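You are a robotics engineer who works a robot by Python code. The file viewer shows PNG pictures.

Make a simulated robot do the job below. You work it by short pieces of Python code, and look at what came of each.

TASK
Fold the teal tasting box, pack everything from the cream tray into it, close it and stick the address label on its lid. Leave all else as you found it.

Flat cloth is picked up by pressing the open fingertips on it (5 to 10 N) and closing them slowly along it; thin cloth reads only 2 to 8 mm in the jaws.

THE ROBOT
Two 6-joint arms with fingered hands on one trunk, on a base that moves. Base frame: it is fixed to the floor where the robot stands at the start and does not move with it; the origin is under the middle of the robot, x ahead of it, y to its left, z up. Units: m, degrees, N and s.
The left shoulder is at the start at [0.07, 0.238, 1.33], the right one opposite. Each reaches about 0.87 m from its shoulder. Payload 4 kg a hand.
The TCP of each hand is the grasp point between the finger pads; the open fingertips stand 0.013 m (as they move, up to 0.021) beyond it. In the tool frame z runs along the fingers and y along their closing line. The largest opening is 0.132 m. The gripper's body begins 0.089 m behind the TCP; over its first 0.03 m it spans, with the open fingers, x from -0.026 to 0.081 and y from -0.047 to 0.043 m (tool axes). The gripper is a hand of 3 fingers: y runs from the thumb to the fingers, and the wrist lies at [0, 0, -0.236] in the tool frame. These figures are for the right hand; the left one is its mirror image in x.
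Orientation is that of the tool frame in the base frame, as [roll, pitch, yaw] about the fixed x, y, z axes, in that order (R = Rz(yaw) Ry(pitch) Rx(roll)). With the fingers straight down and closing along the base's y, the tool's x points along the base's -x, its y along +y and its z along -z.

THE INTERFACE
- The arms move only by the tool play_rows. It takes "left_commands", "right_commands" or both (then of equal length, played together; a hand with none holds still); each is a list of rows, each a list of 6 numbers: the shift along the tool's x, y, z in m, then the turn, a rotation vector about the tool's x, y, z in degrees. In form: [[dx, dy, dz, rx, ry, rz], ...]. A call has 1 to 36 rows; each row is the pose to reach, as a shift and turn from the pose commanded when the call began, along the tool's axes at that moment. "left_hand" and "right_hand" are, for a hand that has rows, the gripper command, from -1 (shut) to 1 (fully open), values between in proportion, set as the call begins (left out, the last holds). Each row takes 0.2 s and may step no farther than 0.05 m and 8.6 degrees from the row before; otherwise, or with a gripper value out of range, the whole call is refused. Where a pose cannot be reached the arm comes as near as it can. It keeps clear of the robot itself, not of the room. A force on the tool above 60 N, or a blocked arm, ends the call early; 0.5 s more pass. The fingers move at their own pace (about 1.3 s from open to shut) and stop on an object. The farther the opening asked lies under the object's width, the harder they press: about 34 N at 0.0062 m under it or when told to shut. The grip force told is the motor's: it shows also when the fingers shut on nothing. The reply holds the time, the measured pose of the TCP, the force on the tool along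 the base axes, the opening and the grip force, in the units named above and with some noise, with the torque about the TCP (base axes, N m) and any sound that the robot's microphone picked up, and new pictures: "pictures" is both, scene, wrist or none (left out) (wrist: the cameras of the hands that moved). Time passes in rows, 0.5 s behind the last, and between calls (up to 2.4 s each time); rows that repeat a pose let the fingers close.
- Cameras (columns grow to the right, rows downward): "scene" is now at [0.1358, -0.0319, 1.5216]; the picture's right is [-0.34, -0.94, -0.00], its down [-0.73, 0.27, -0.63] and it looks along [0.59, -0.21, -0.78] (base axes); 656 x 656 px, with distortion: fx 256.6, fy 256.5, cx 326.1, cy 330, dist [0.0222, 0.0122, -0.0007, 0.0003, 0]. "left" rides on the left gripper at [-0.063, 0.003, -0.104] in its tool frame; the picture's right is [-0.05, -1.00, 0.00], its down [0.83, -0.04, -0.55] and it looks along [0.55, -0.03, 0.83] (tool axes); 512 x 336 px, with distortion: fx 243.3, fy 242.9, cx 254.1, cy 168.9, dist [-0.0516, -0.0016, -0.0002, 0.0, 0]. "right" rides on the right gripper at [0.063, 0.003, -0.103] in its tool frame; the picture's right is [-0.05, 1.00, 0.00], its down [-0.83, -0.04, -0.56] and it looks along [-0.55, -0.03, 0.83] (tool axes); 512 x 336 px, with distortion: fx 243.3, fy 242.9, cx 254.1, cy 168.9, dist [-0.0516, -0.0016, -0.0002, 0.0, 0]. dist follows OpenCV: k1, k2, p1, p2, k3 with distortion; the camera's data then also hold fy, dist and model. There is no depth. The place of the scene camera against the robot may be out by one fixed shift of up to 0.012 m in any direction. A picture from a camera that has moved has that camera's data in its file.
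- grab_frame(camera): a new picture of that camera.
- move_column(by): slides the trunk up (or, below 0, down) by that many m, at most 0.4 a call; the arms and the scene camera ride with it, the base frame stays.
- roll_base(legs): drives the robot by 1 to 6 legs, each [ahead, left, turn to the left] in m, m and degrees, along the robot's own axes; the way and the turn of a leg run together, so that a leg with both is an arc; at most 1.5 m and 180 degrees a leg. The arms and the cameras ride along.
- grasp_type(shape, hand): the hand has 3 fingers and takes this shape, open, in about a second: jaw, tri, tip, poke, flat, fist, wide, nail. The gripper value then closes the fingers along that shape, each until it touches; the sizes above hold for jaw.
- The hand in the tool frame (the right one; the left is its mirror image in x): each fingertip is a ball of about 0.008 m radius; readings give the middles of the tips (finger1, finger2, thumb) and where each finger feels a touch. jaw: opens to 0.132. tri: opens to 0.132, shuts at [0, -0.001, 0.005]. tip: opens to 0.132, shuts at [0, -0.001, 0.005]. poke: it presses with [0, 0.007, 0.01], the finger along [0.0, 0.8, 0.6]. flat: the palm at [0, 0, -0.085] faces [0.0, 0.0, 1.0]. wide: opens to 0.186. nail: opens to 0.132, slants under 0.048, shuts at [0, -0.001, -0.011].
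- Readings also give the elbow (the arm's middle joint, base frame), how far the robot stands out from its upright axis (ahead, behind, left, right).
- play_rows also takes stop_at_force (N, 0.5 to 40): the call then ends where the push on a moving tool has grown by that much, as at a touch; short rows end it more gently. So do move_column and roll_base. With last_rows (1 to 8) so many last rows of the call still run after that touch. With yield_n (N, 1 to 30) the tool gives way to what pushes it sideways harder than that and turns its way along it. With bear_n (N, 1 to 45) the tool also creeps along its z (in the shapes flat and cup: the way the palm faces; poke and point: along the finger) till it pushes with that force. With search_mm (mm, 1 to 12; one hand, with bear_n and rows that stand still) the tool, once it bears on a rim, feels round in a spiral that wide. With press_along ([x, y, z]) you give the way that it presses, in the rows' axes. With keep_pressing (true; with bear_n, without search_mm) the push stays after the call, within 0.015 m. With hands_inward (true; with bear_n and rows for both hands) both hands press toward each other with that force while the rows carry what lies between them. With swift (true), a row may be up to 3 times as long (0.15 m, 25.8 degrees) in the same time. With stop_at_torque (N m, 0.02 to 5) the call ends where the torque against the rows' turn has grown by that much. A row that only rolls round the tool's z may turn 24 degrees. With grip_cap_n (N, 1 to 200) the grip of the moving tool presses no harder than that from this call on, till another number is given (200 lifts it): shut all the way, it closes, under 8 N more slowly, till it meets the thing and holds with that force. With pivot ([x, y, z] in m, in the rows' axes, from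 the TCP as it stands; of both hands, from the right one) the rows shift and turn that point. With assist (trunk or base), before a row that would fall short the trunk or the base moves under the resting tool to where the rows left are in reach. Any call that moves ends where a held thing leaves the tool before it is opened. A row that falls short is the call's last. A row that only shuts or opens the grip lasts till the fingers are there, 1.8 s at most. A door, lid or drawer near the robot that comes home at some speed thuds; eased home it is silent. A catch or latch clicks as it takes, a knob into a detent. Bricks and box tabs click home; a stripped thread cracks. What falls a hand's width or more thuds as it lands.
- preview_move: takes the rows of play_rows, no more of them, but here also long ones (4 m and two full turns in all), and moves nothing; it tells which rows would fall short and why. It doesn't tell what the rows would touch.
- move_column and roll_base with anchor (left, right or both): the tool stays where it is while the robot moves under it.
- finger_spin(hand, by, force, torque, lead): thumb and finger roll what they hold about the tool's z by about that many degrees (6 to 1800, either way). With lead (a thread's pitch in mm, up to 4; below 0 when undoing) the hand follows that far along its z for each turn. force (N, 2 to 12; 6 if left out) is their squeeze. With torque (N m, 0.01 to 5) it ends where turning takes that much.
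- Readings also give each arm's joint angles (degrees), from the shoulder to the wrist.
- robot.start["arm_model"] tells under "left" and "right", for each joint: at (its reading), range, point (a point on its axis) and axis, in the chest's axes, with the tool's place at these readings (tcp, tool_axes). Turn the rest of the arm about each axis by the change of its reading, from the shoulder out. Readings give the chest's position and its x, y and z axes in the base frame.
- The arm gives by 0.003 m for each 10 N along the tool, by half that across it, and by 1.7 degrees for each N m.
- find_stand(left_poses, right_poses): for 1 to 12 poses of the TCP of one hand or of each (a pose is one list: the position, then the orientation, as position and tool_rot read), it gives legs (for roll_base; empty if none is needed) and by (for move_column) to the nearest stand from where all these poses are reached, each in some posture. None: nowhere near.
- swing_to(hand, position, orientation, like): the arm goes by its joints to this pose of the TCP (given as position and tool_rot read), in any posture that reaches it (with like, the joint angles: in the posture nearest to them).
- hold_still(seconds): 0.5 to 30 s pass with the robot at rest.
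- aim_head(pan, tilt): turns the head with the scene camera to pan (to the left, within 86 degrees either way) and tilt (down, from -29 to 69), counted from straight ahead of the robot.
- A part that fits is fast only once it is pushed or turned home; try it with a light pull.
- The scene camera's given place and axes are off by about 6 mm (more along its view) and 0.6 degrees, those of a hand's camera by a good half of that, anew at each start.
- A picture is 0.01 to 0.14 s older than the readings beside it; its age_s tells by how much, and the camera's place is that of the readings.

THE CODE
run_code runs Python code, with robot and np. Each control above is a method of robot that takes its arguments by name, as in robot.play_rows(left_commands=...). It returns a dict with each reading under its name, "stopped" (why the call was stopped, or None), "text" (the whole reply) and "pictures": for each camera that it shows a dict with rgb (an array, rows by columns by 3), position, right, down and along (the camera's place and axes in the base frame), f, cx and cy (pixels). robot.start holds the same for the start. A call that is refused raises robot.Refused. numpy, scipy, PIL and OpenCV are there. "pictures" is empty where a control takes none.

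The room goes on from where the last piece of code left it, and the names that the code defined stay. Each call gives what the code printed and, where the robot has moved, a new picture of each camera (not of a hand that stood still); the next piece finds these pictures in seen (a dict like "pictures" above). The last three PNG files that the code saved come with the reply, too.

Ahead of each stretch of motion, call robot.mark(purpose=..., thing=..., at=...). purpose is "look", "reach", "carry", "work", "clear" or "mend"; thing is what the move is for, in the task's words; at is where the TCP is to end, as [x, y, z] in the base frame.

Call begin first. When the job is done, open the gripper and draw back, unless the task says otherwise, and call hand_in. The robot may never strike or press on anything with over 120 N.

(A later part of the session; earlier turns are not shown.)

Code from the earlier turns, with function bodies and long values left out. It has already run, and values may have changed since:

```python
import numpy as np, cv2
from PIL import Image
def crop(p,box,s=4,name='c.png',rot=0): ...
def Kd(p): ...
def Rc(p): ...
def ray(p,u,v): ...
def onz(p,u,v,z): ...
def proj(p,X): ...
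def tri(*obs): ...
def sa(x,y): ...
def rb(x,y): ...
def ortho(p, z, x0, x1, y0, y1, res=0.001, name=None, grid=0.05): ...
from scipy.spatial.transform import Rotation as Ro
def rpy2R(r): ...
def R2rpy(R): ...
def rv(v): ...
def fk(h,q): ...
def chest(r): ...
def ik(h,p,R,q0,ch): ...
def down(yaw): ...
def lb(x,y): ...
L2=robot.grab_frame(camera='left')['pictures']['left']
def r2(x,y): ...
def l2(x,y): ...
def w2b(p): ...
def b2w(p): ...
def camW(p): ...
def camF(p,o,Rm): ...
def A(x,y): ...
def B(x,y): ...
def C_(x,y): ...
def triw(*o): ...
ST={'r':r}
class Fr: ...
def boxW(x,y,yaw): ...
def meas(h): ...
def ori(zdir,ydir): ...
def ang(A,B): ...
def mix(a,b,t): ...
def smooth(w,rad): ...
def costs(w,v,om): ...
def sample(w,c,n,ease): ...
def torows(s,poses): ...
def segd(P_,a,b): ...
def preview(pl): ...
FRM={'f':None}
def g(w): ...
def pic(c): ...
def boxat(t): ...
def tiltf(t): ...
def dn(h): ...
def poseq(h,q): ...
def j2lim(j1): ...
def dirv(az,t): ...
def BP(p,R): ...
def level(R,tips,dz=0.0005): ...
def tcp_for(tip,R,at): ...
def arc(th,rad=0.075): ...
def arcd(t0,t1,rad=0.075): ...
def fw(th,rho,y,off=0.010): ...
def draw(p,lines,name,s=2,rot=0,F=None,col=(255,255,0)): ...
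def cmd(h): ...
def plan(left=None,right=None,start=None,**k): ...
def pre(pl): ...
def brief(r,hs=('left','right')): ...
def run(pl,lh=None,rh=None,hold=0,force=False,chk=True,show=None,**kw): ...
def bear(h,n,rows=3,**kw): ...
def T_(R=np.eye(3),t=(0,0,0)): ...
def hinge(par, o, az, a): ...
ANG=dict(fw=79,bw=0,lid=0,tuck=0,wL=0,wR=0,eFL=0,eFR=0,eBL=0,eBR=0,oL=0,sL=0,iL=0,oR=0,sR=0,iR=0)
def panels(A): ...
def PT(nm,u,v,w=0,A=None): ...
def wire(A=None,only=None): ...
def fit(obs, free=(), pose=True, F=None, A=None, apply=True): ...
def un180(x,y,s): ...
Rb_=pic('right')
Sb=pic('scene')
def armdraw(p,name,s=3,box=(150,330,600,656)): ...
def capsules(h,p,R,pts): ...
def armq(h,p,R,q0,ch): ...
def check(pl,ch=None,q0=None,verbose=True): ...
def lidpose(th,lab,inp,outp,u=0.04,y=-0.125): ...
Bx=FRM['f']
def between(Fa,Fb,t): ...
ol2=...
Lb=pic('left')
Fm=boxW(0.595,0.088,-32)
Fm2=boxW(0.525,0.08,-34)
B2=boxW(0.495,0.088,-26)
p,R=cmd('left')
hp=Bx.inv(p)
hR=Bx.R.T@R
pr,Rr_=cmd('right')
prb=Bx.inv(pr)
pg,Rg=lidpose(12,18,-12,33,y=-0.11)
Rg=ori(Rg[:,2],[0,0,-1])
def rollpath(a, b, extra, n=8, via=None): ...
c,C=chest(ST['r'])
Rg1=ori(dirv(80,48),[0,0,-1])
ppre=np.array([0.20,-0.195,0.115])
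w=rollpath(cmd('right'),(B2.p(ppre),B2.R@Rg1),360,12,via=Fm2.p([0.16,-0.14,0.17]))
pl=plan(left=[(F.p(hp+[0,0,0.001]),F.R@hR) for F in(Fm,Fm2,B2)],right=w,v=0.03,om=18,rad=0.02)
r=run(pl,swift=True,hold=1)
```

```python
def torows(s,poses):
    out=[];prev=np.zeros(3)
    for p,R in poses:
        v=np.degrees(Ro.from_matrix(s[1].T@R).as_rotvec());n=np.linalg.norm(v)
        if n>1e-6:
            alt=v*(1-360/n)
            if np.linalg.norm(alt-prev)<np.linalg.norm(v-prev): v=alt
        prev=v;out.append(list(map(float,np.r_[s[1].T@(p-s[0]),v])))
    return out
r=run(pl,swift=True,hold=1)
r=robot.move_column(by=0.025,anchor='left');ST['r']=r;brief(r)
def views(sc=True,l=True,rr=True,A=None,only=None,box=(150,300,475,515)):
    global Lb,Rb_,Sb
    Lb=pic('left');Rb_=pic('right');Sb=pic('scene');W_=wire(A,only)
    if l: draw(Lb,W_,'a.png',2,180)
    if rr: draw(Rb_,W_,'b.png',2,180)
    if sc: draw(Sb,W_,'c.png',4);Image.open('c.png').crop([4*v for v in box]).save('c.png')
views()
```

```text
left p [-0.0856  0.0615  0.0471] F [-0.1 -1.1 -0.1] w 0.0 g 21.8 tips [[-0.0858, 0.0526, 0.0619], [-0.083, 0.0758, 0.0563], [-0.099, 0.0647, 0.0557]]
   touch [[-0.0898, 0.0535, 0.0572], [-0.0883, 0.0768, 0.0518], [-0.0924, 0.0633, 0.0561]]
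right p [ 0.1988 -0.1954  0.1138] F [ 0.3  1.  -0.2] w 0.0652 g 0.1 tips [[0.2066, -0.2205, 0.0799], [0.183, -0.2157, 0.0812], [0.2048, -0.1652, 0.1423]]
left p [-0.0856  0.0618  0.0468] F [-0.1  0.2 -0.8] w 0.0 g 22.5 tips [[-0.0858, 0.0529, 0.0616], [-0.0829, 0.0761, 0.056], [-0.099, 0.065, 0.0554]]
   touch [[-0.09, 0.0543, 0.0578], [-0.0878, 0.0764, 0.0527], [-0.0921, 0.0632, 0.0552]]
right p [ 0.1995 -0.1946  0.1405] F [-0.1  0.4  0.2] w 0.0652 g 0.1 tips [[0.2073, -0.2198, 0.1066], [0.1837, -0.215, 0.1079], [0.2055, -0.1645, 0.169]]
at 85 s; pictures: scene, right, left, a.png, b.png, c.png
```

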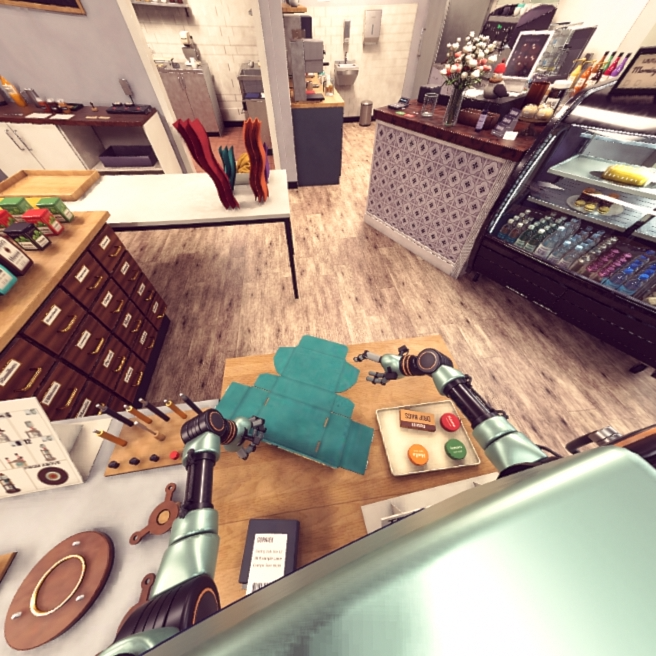

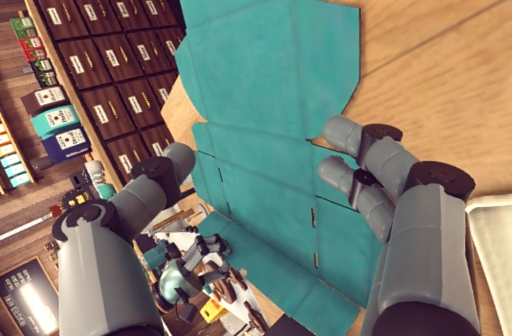

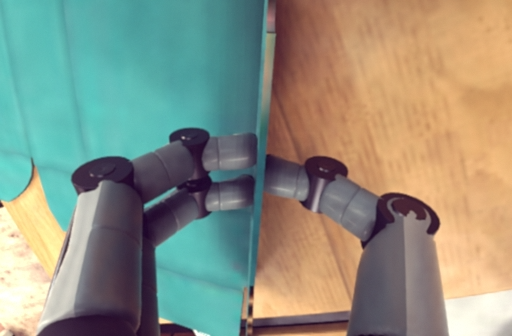

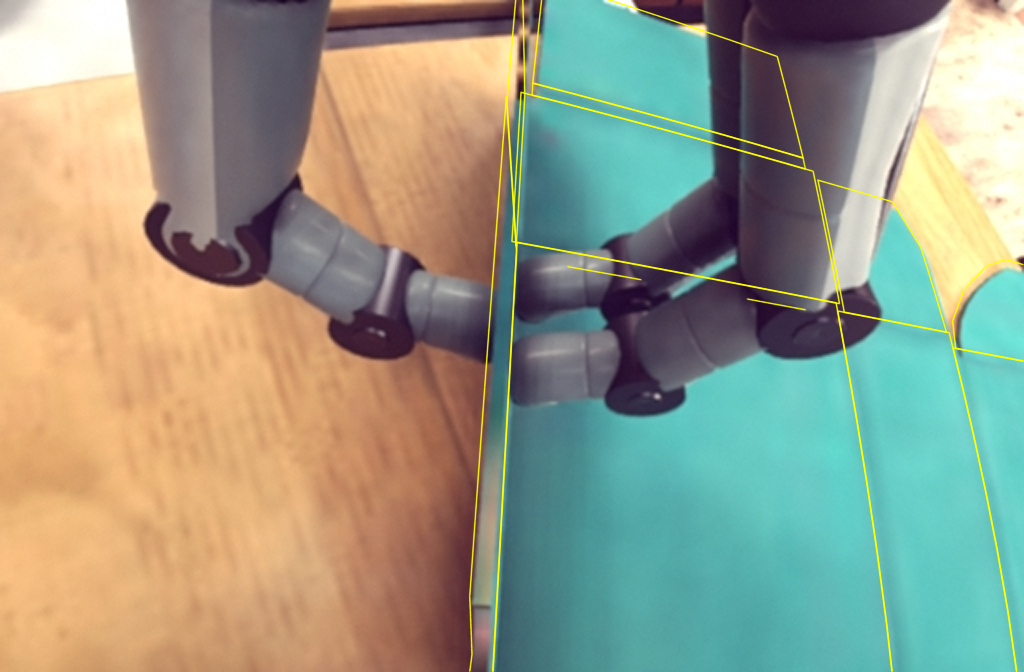

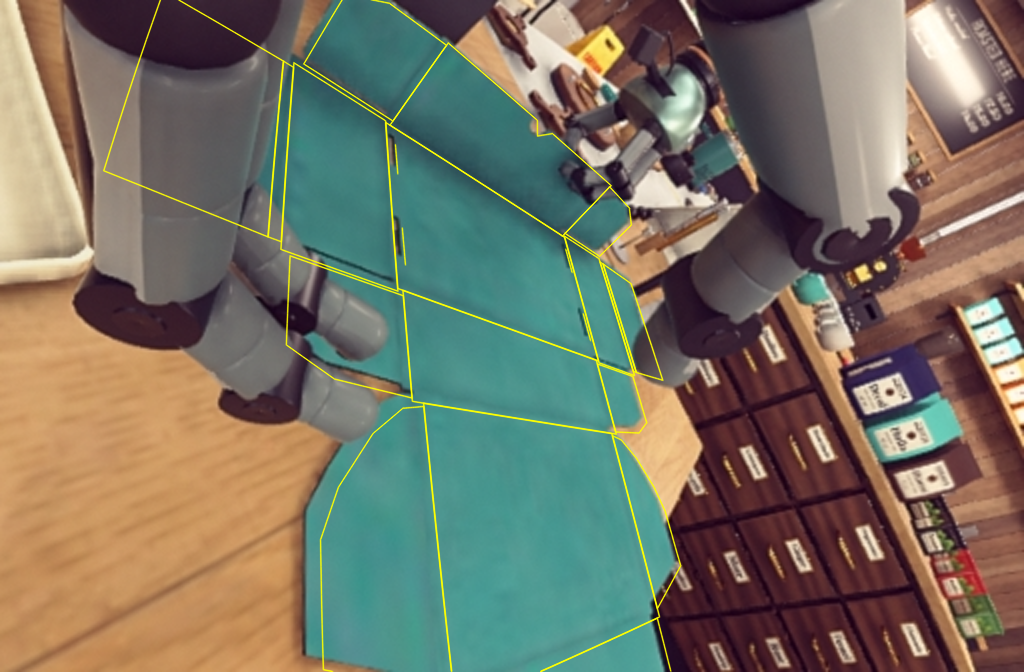

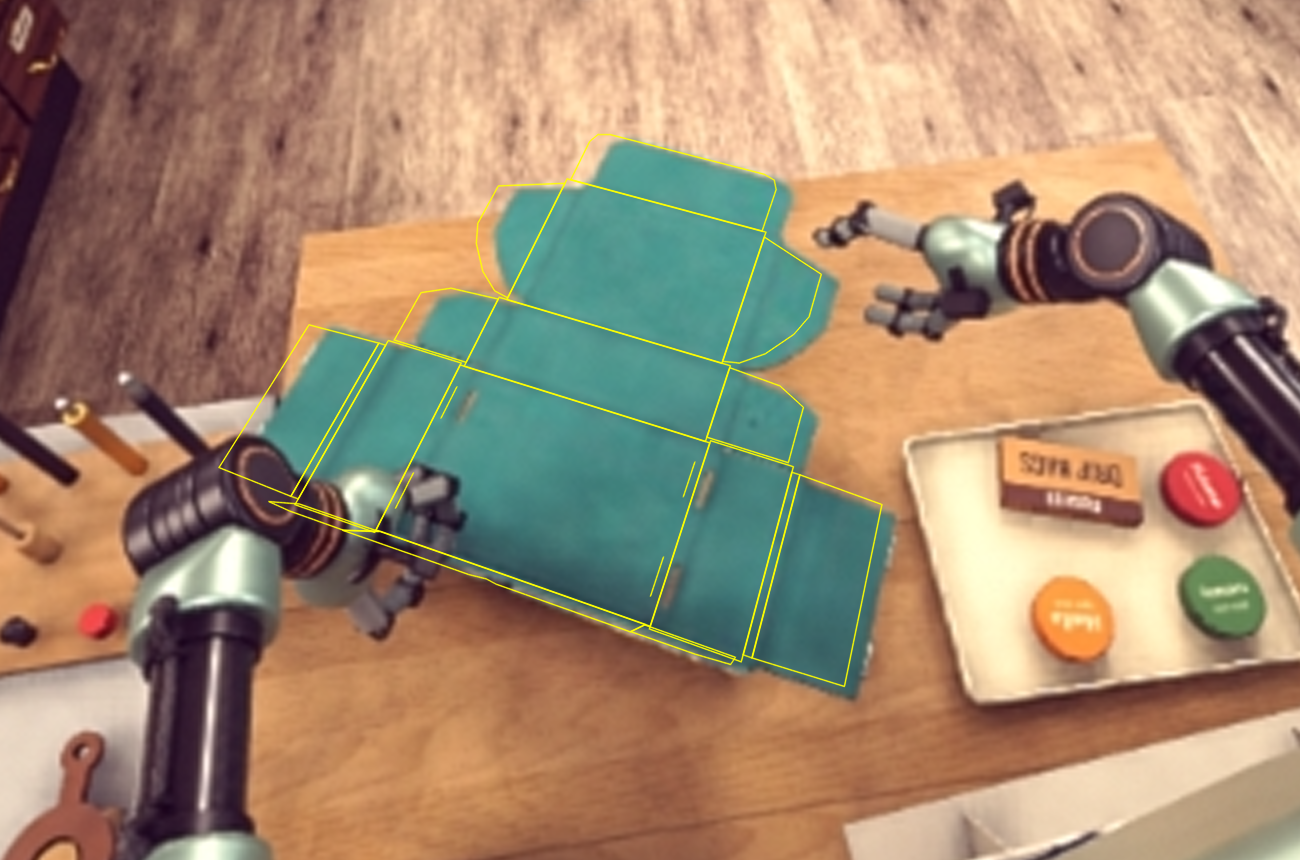

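```python
_pic=pic
def pic(c):
    p=dict(_pic(c))
    if c=='scene': p['cx']+=3.6;p['cy']+=2.2
    return p
Bx=FRM['f']
p,R=cmd('left');hp=Bx.inv(p);hR=Bx.R.T@R
def rolled(a):
    Q=rv([-a,0,0]);o=np.array([0,0.235,0.002]);return BP(o+Q@(hp-o),Q@hR)
Rg=ori(dirv(78,59),[0,0,-1])
pl=plan(left=[rolled(a) for a in(3,6,8.5)],right=[BP([0.19,-0.225,0.10],mix((hp,Rg1),(hp,Rg),.6)[1]),BP([0.19,-0.222,0.05],Rg)],v=0.025,om=5,rad=0.02)
check(pl)
robot.mark(purpose="reach",thing="teal tasting box, lid and back wall",at=Bx.p([0.2,-0.12,0.047]).tolist())
r=run(pl,hold=1)
views(l=False)
```

```text
left 5 rows ikerr 0.000 card 0.304 rods 0.140 q [  7.  -4.   0.  73.  24. -82. -42.] j2margin 2 j4min 73 |j5|max 24 |j6| 75-82 |j7|max 43
right 5 rows ikerr 0.000 card 0.045 rods 0.523 q [ -0.  21.   0.  51. 105. -47.  68.] j2margin 31 j4min 51 |j5|max 105 |j6| 44-47 |j7|max 109
left p [-0.087   0.0706  0.0714] F [ 0.8 -0.1 -0.4] w 0.0 g 21.7 tips [[-0.0872, 0.0639, 0.0873], [-0.0852, 0.0865, 0.0791], [-0.1004, 0.075, 0.0795]]
   touch [[-0.0916, 0.0642, 0.0844], [-0.0898, 0.0854, 0.075], [-0.0944, 0.0733, 0.0791]]
right p [ 0.1908 -0.223   0.0498] F [-0.6  0.3 -1. ] w 0.0652 g 0.1 tips [[0.1992, -0.2415, 0.012], [0.1757, -0.2362, 0.0134], [0.1965, -0.199, 0.0837]]
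at 87 s; pictures: scene, right, left, b.png, c.png
```

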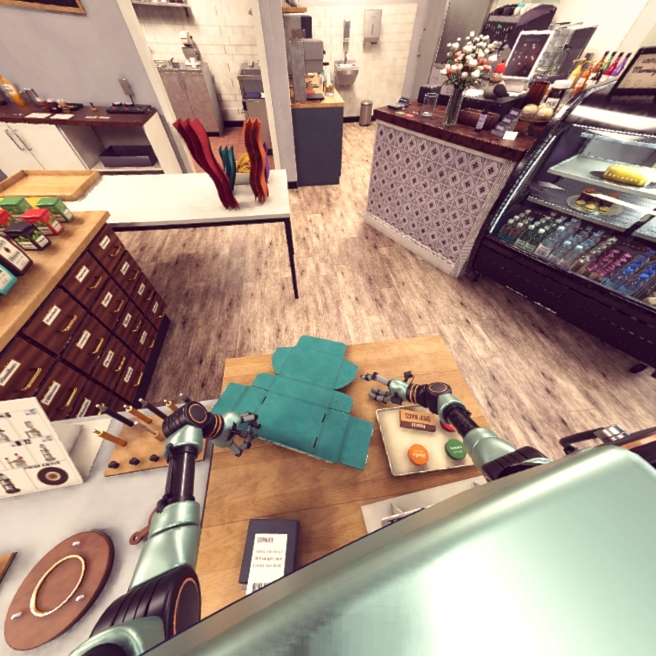

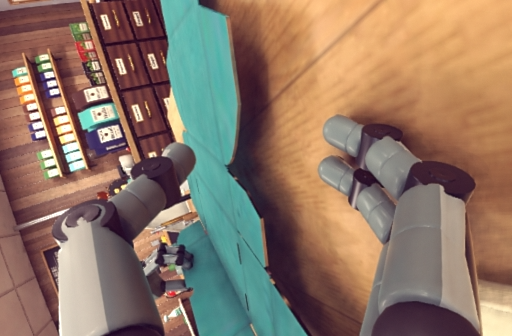

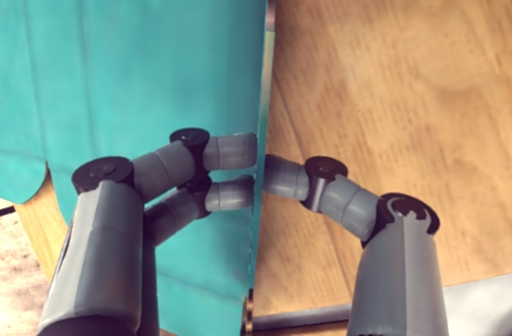

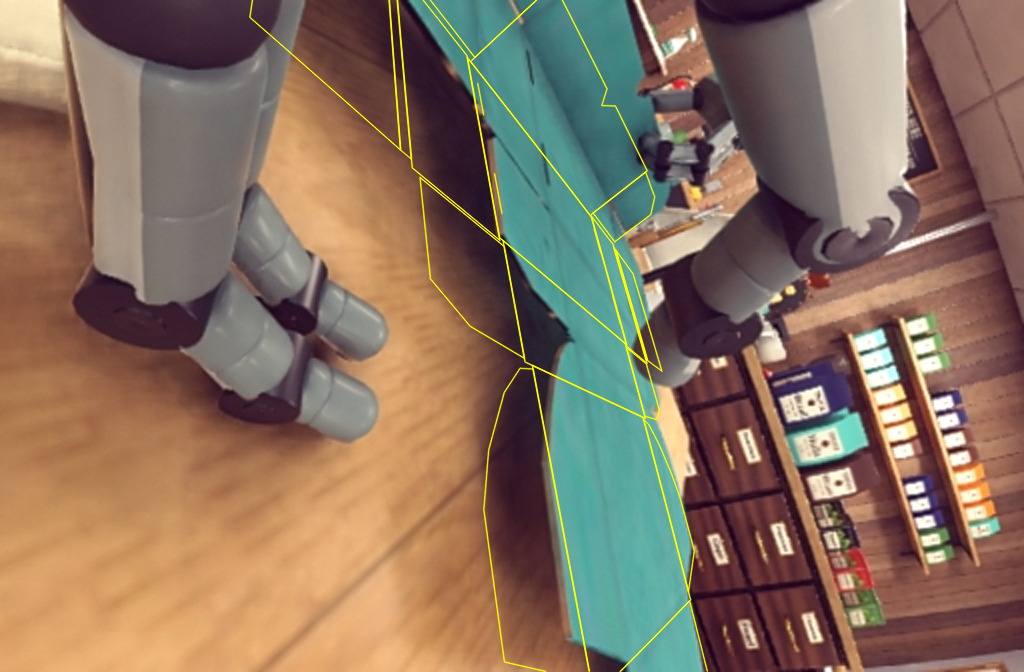

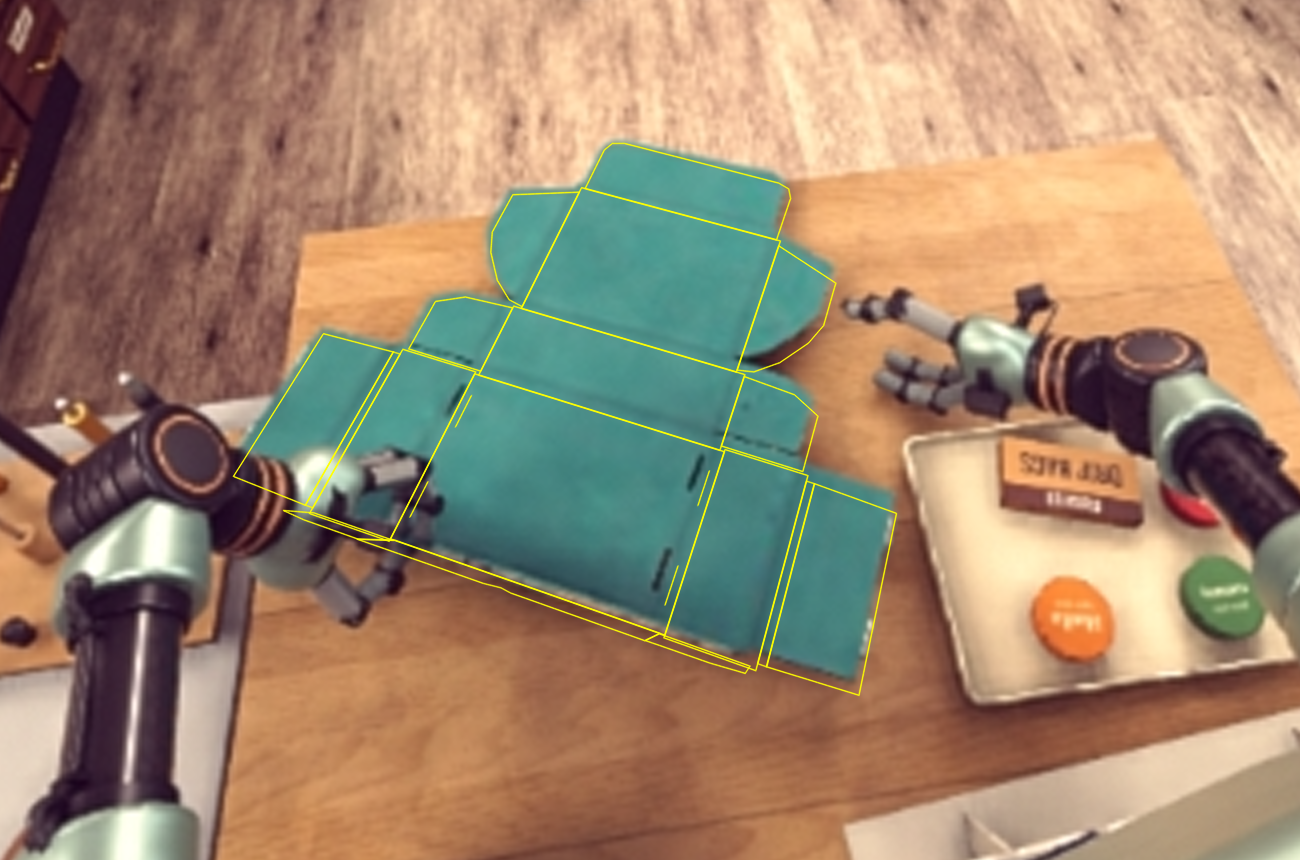

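```python
def ony(p,u,v,y,ax=1):
    q=FRM['f'].cam(p);o,d=ray(q,u,v);return o+d*(y-o[ax])/d[ax]
print(ony(Rb_,*un180(548,510,2),-0.168),ony(Rb_,*un180(570,638,2),-0.168))
r=run(plan(right=[BP([0.197,-0.17,0.05],Rg),BP([0.197,-0.105,0.051],Rg)],v=0.03))
pg,Rg2=lidpose(14,20,-10,30,u=0.042,y=-0.105);print(pg)
robot.mark(purpose="work",thing="teal tasting box, lid and back wall",at=Bx.p(pg).tolist())
pl=plan(left=[rolled(a) for a in(6,3,0)],right=[BP(pg,Rg2)],v=0.012,om=3)
r=run(pl,rh=g(0.012),hold=1)
views()
```

```text
[ 0.2242 -0.168   0.0264] [ 0.263  -0.168   0.0262]
right p [ 0.1973 -0.1072  0.0518] F [-0.  -1.  -0.3] w 0.0652 g 0.1 tips [[0.2058, -0.1259, 0.0141], [0.1823, -0.1206, 0.0154], [0.2029, -0.0831, 0.0856]]
[ 0.1842 -0.105   0.0437]
left p [-0.0874  0.0621  0.0463] F [-3.3  3.1  0.8] w 0.0 g 21.9 tips [[-0.0873, 0.0532, 0.0619], [-0.0861, 0.0765, 0.0561], [-0.1011, 0.0655, 0.0541]]
   touch [[-0.091, 0.0516, 0.0582], [-0.0919, 0.0757, 0.0527], [-0.094, 0.0668, 0.0521]]
right p [ 0.1839 -0.1069  0.044 ] F [ 2.5 -2.2 -0.2] w 0.0117 g 6.4 tips [[0.1993, -0.1116, 0.0351], [0.1749, -0.1067, 0.0315], [0.1826, -0.1061, 0.0473]]
   touch [[0.1965, -0.112, 0.0415], [0.1755, -0.1053, 0.0364], [0.1839, -0.1055, 0.0412]]
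at 90 s; pictures: scene, right, left, a.png, b.png, c.png
```

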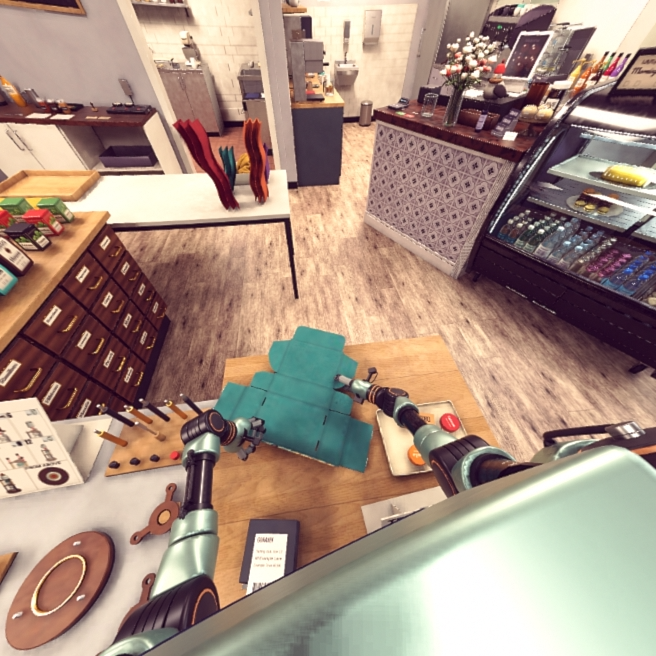

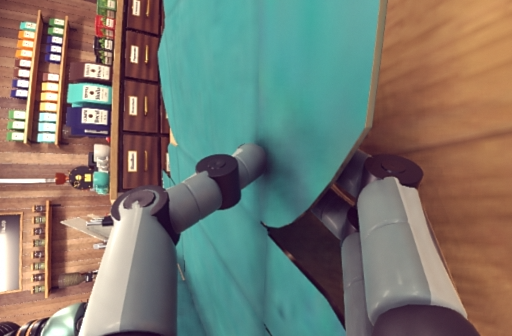

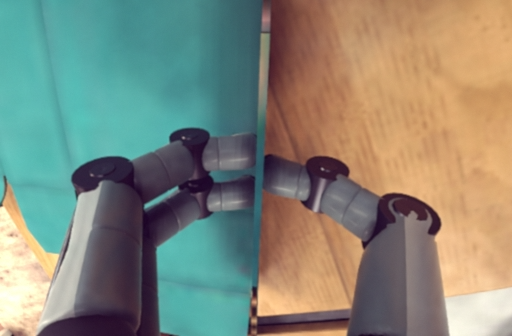

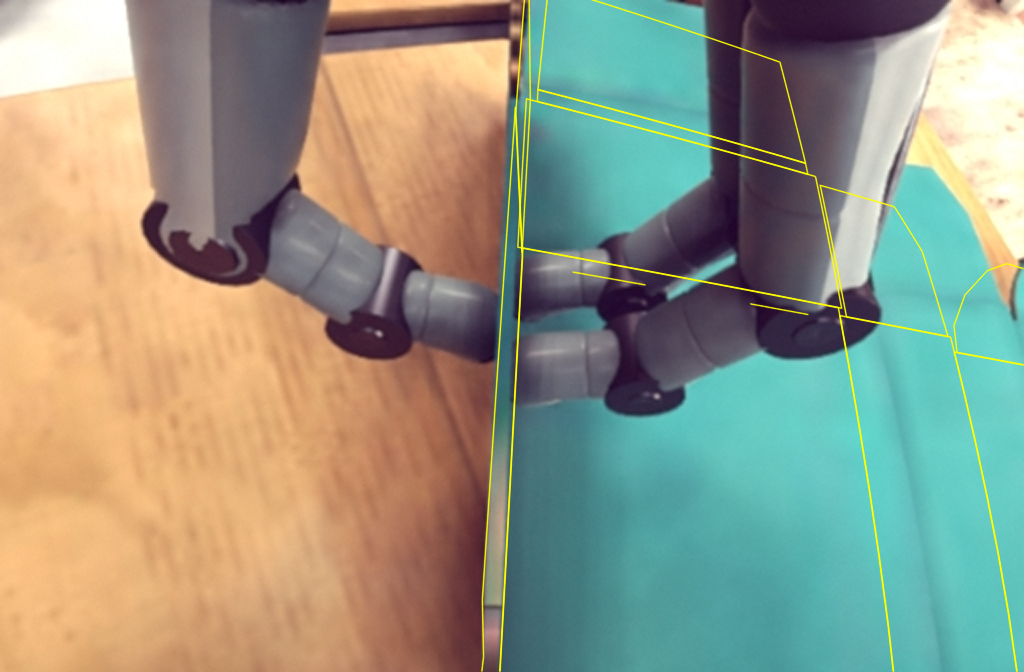

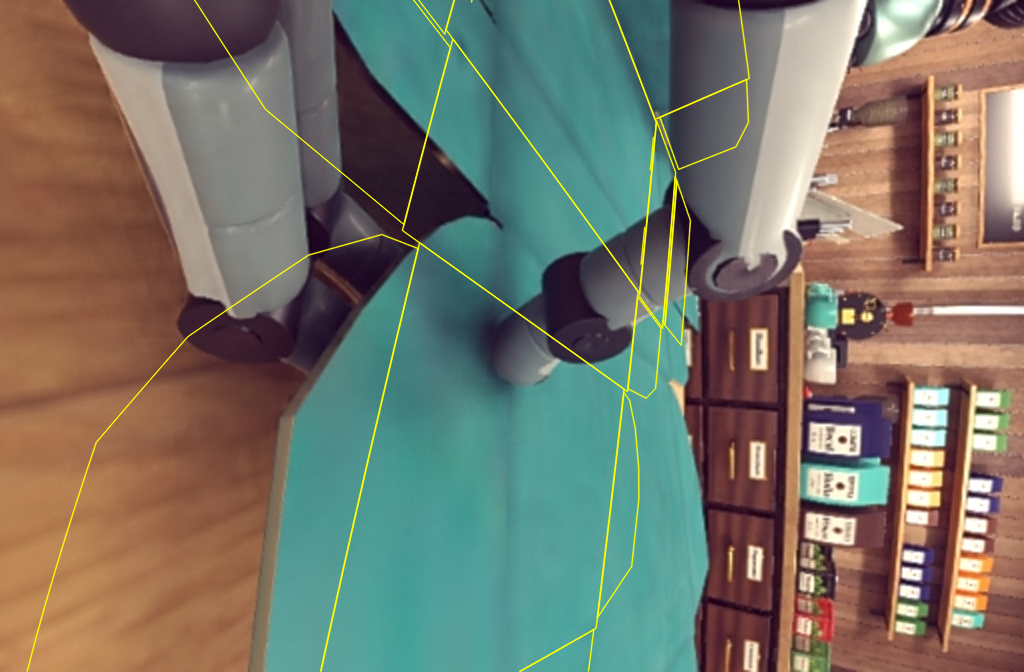

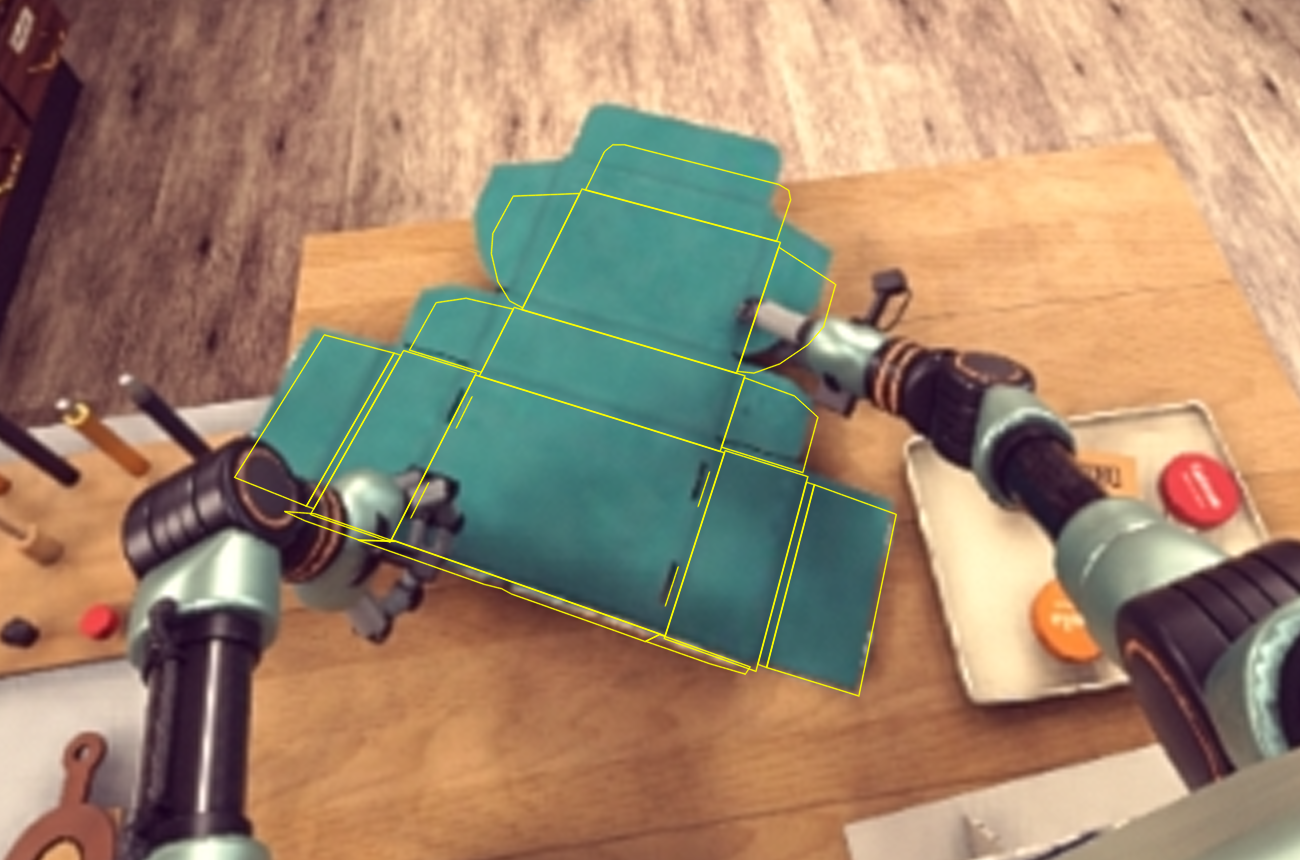

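```python
TN60=[[-0.012,0.037,-0.004],[0.012,0.037,-0.004],[0,-0.038,-0.005]]
Rl=level(ori(dirv(-42,26),[np.cos(np.radians(48)),np.sin(np.radians(48)),0]),TN60,0.0)
pL=tcp_for(TN60[2],Rl,[-0.045,0.036,0.022])
p,R=cmd('left');hp=Bx.inv(p);hR=Bx.R.T@R
pl=plan(left=[BP(hp+[-0.012,0.004,0.046],hR),BP([-0.04,0.064,0.10],mix((hp,hR),(hp,Rl),.55)[1]),BP(pL+[0,0,.035],Rl),BP(pL,Rl)],v=0.025,rad=0.015)
check(pl)
robot.mark(purpose="reach",thing="teal tasting box, base",at=Bx.p(pL).tolist())
r=run({'left':[cmd('left')]},lh=g(0.06))
r=run(pl)
print(r['left_fingertips'])
views()
```

```text
left 10 rows ikerr 0.000 card 0.291 rods 0.145 q [ 15.  -9.   0.  52.  18. -58.   2.] j2margin -1 j4min 52 |j5|max 18 |j6| 58-82 |j7|max 43
STOPPED: stopped in row 1 (right hand): the held thing left the tool; the commanded pose is now the measured one
left p [-0.0861  0.0612  0.0474] Fmean [-1.56  1.07  0.15] w 0.042 g 0.1 tips [[-0.0662, 0.0516, 0.0644], [-0.0648, 0.0755, 0.0594], [-0.1178, 0.0642, 0.0496]]
Traceback (most recent call last):
  File "code55", line 9, in <module>
    r=run({'left':[cmd('left')]},lh=g(0.06))
  File "code42", line 32, in run
    if not force: raise RuntimeError('unexpected stop / short')
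                  ^^^^^^^^^^^^^^^^^^^^^^^^^^^^^^^^^^^^^^^^^^^^^
RuntimeError: unexpected stop / short
at 92 s; pictures: scene, left
```

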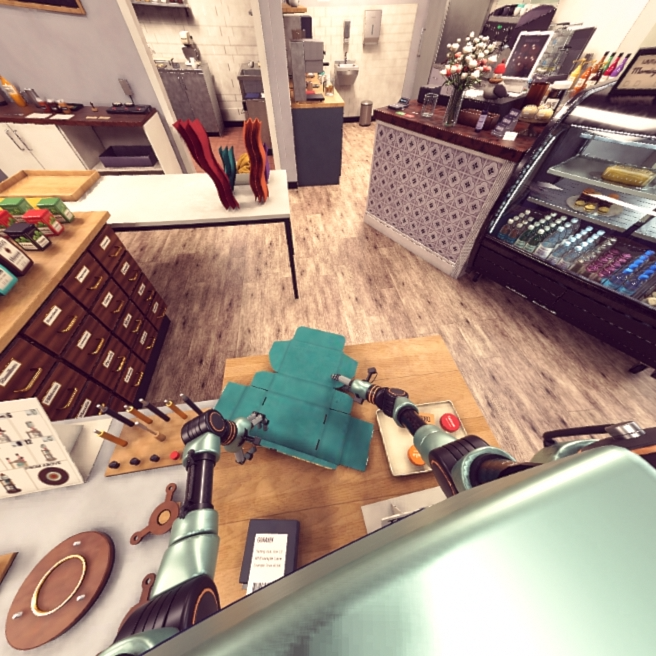

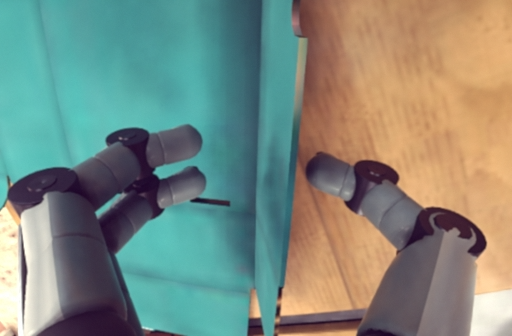

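```python
brief(ST['r']);views(A=dict(ANG,bw=12,lid=6))
```

```text
STOPPED: stopped in row 1 (right hand): the held thing left the tool; the commanded pose is now the measured one
left p [-0.0861  0.0612  0.0474] Fmean [-1.56  1.07  0.15] w 0.042 g 0.1 tips [[-0.0662, 0.0516, 0.0644], [-0.0648, 0.0755, 0.0594], [-0.1178, 0.0642, 0.0496]]
right p [ 0.1854 -0.1055  0.0444] Fmean [ 1.14 -0.62 -0.35] w 0.0118 g 0.0 tips [[0.2016, -0.1103, 0.033], [0.1793, -0.1062, 0.0266], [0.1823, -0.0953, 0.0551]]
   touch [[0.1997, -0.1096, 0.0403], None, None]
at 92 s; pictures: a.png, b.png, c.png
```

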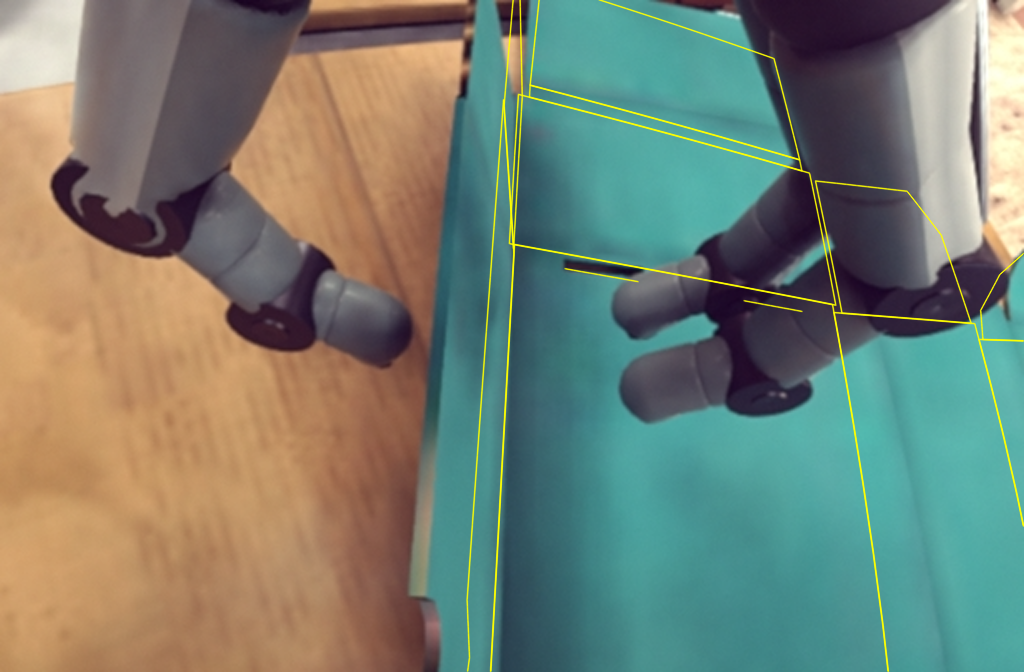

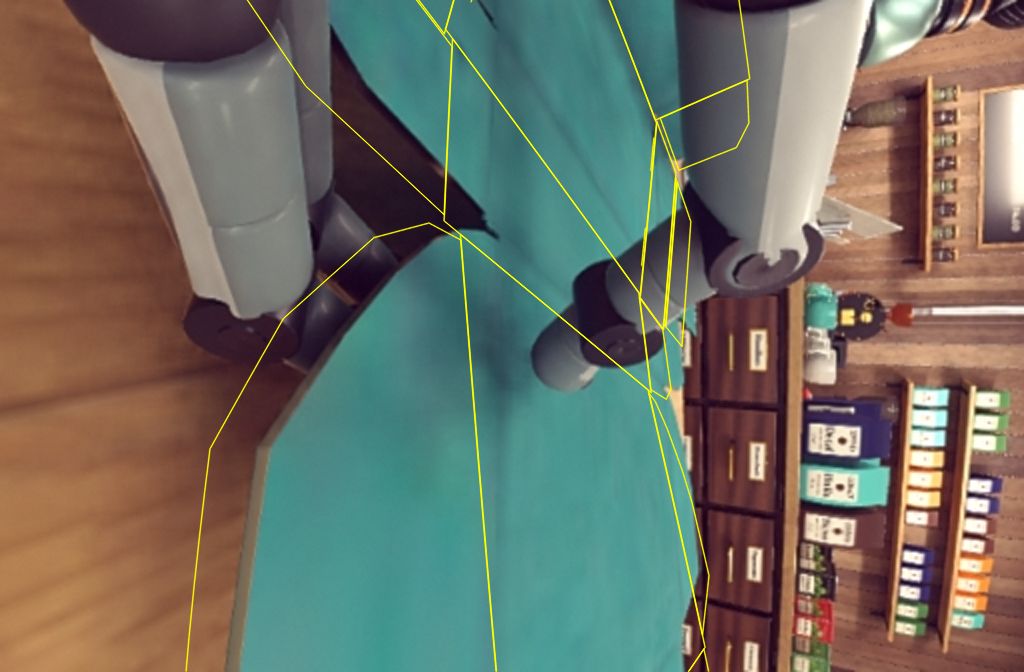

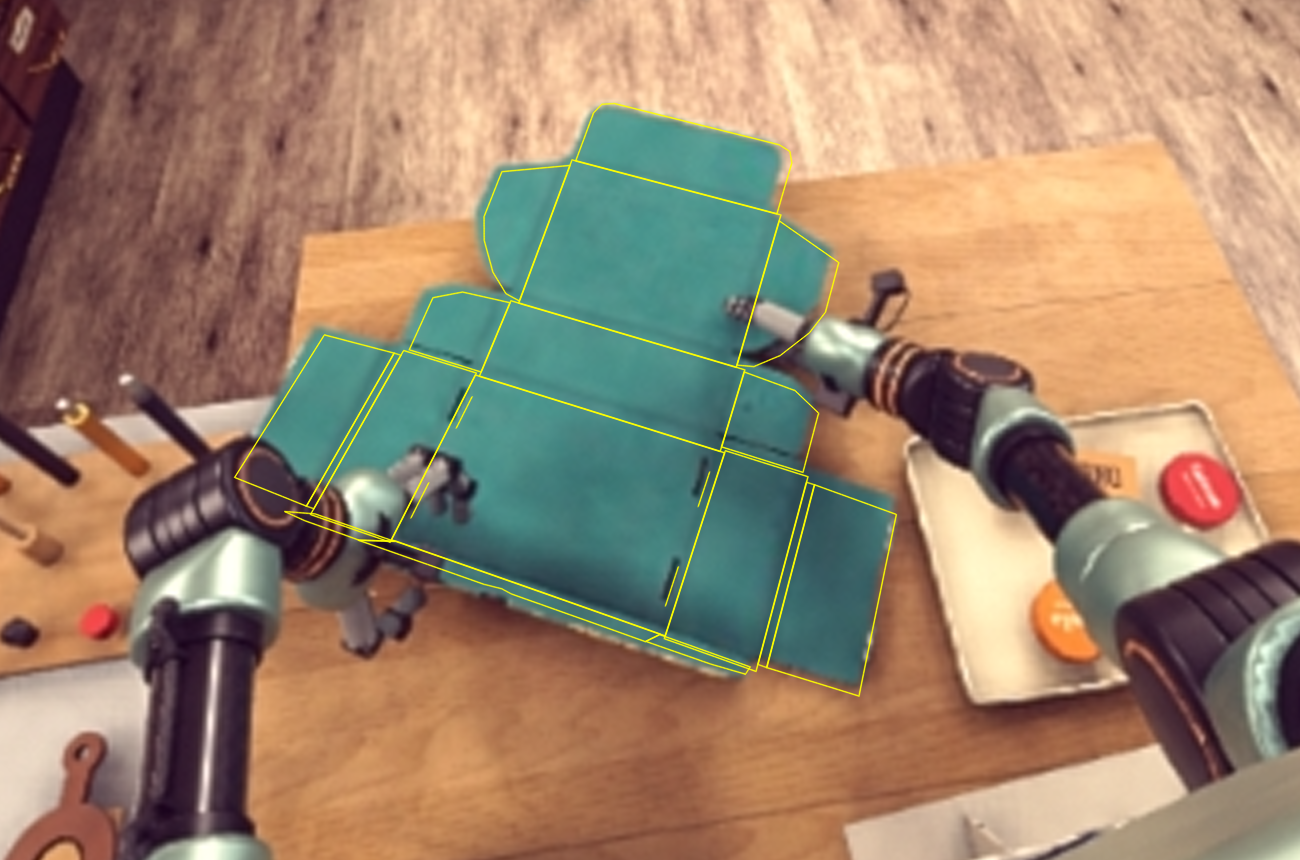

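```python
pl=plan(left=[BP(hp+[-0.016,0.004,0.046],hR),BP([-0.04,0.064,0.10],mix((hp,hR),(hp,Rl),.55)[1]),BP(pL+[0,0,.035],Rl),BP(pL,Rl)],v=0.025,rad=0.015)
r=run(pl,lh=g(0.06),show=('left','right'))
print(r['left_fingertips'])
views(A=dict(ANG,bw=18,lid=3))
```

```text
Traceback (most recent call last):
  File "code57", line 3, in <module>
    r=run(pl,lh=g(0.06),show=('left','right'))
  File "code42", line 25, in run
    if bad and not force: raise RuntimeError(str(bad))
                          ^^^^^^^^^^^^^^^^^^^^^^^^^^^^
RuntimeError: ["left hand would fall short: row 6, 7, 8 (row 6: the arm would meet the robot's body; short by 0.006 m and 3.0 degrees; another posture of the arm reaches the last pose; with assist the robot looks for a place from which the rows are in reach)"]
at 92 s; pictures: scene
```

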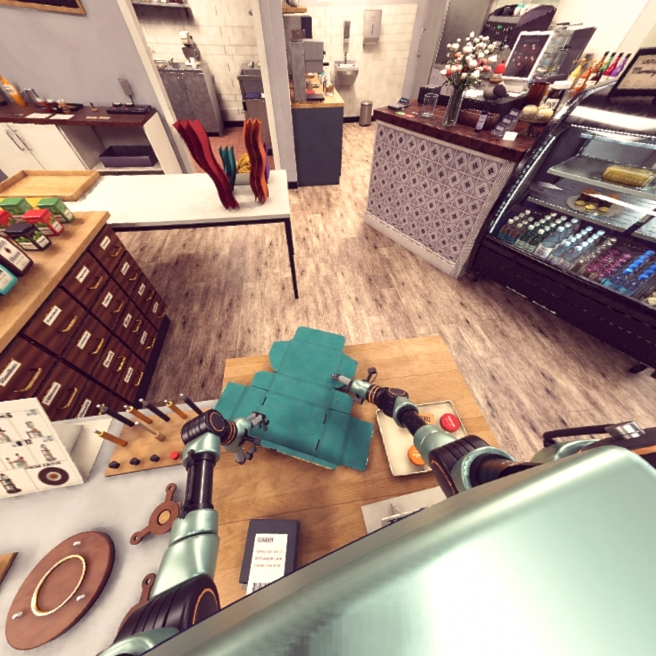

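```python
Rl=level(ori(dirv(-46,30),[np.cos(np.radians(44)),np.sin(np.radians(44)),0]),TN60,0.0)
pL=tcp_for(TN60[2],Rl,[-0.046,0.042,0.022])
pl=plan(left=[BP(hp+[-0.016,0.008,0.046],mix((hp,hR),(hp,Rl),.25)[1]),BP([-0.04,0.078,0.10],mix((hp,hR),(hp,Rl),.7)[1]),BP(pL+[0,0.004,.035],Rl),BP(pL,Rl)],v=0.025,rad=0.015)
check(pl)
r=run(pl,lh=g(0.06),show=('left','right'))
print(r['left_fingertips'])
views(A=dict(ANG,bw=18,lid=3))
```

```text
left 9 rows ikerr 0.000 card 0.304 rods 0.128 q [ 17.  -7.   0.  48.  26. -58.  -6.] j2margin 2 j4min 48 |j5|max 26 |j6| 58-81 |j7|max 40
left p [-0.0219  0.0694  0.0218] F [0.6 0.7 0.3] w 0.0588 g 0.0 tips [[0.0114, 0.0886, 0.0337], [-0.0032, 0.105, 0.022], [-0.0514, 0.0439, 0.0215]]
right p [ 0.1854 -0.1057  0.0444] F [-0.  -1.  -0.8] w 0.0129 g 0.1 tips [[0.2008, -0.1115, 0.0338], [0.1793, -0.1063, 0.0266], [0.1822, -0.0955, 0.0551]]
   touch [[0.1992, -0.1099, 0.0412], None, None]
[[-0.0123, 0.0382, -0.0027], [0.0125, 0.038, -0.0035], [0.0002, -0.0389, -0.0039]]
at 94 s; pictures: scene, left, a.png, b.png, c.png
```

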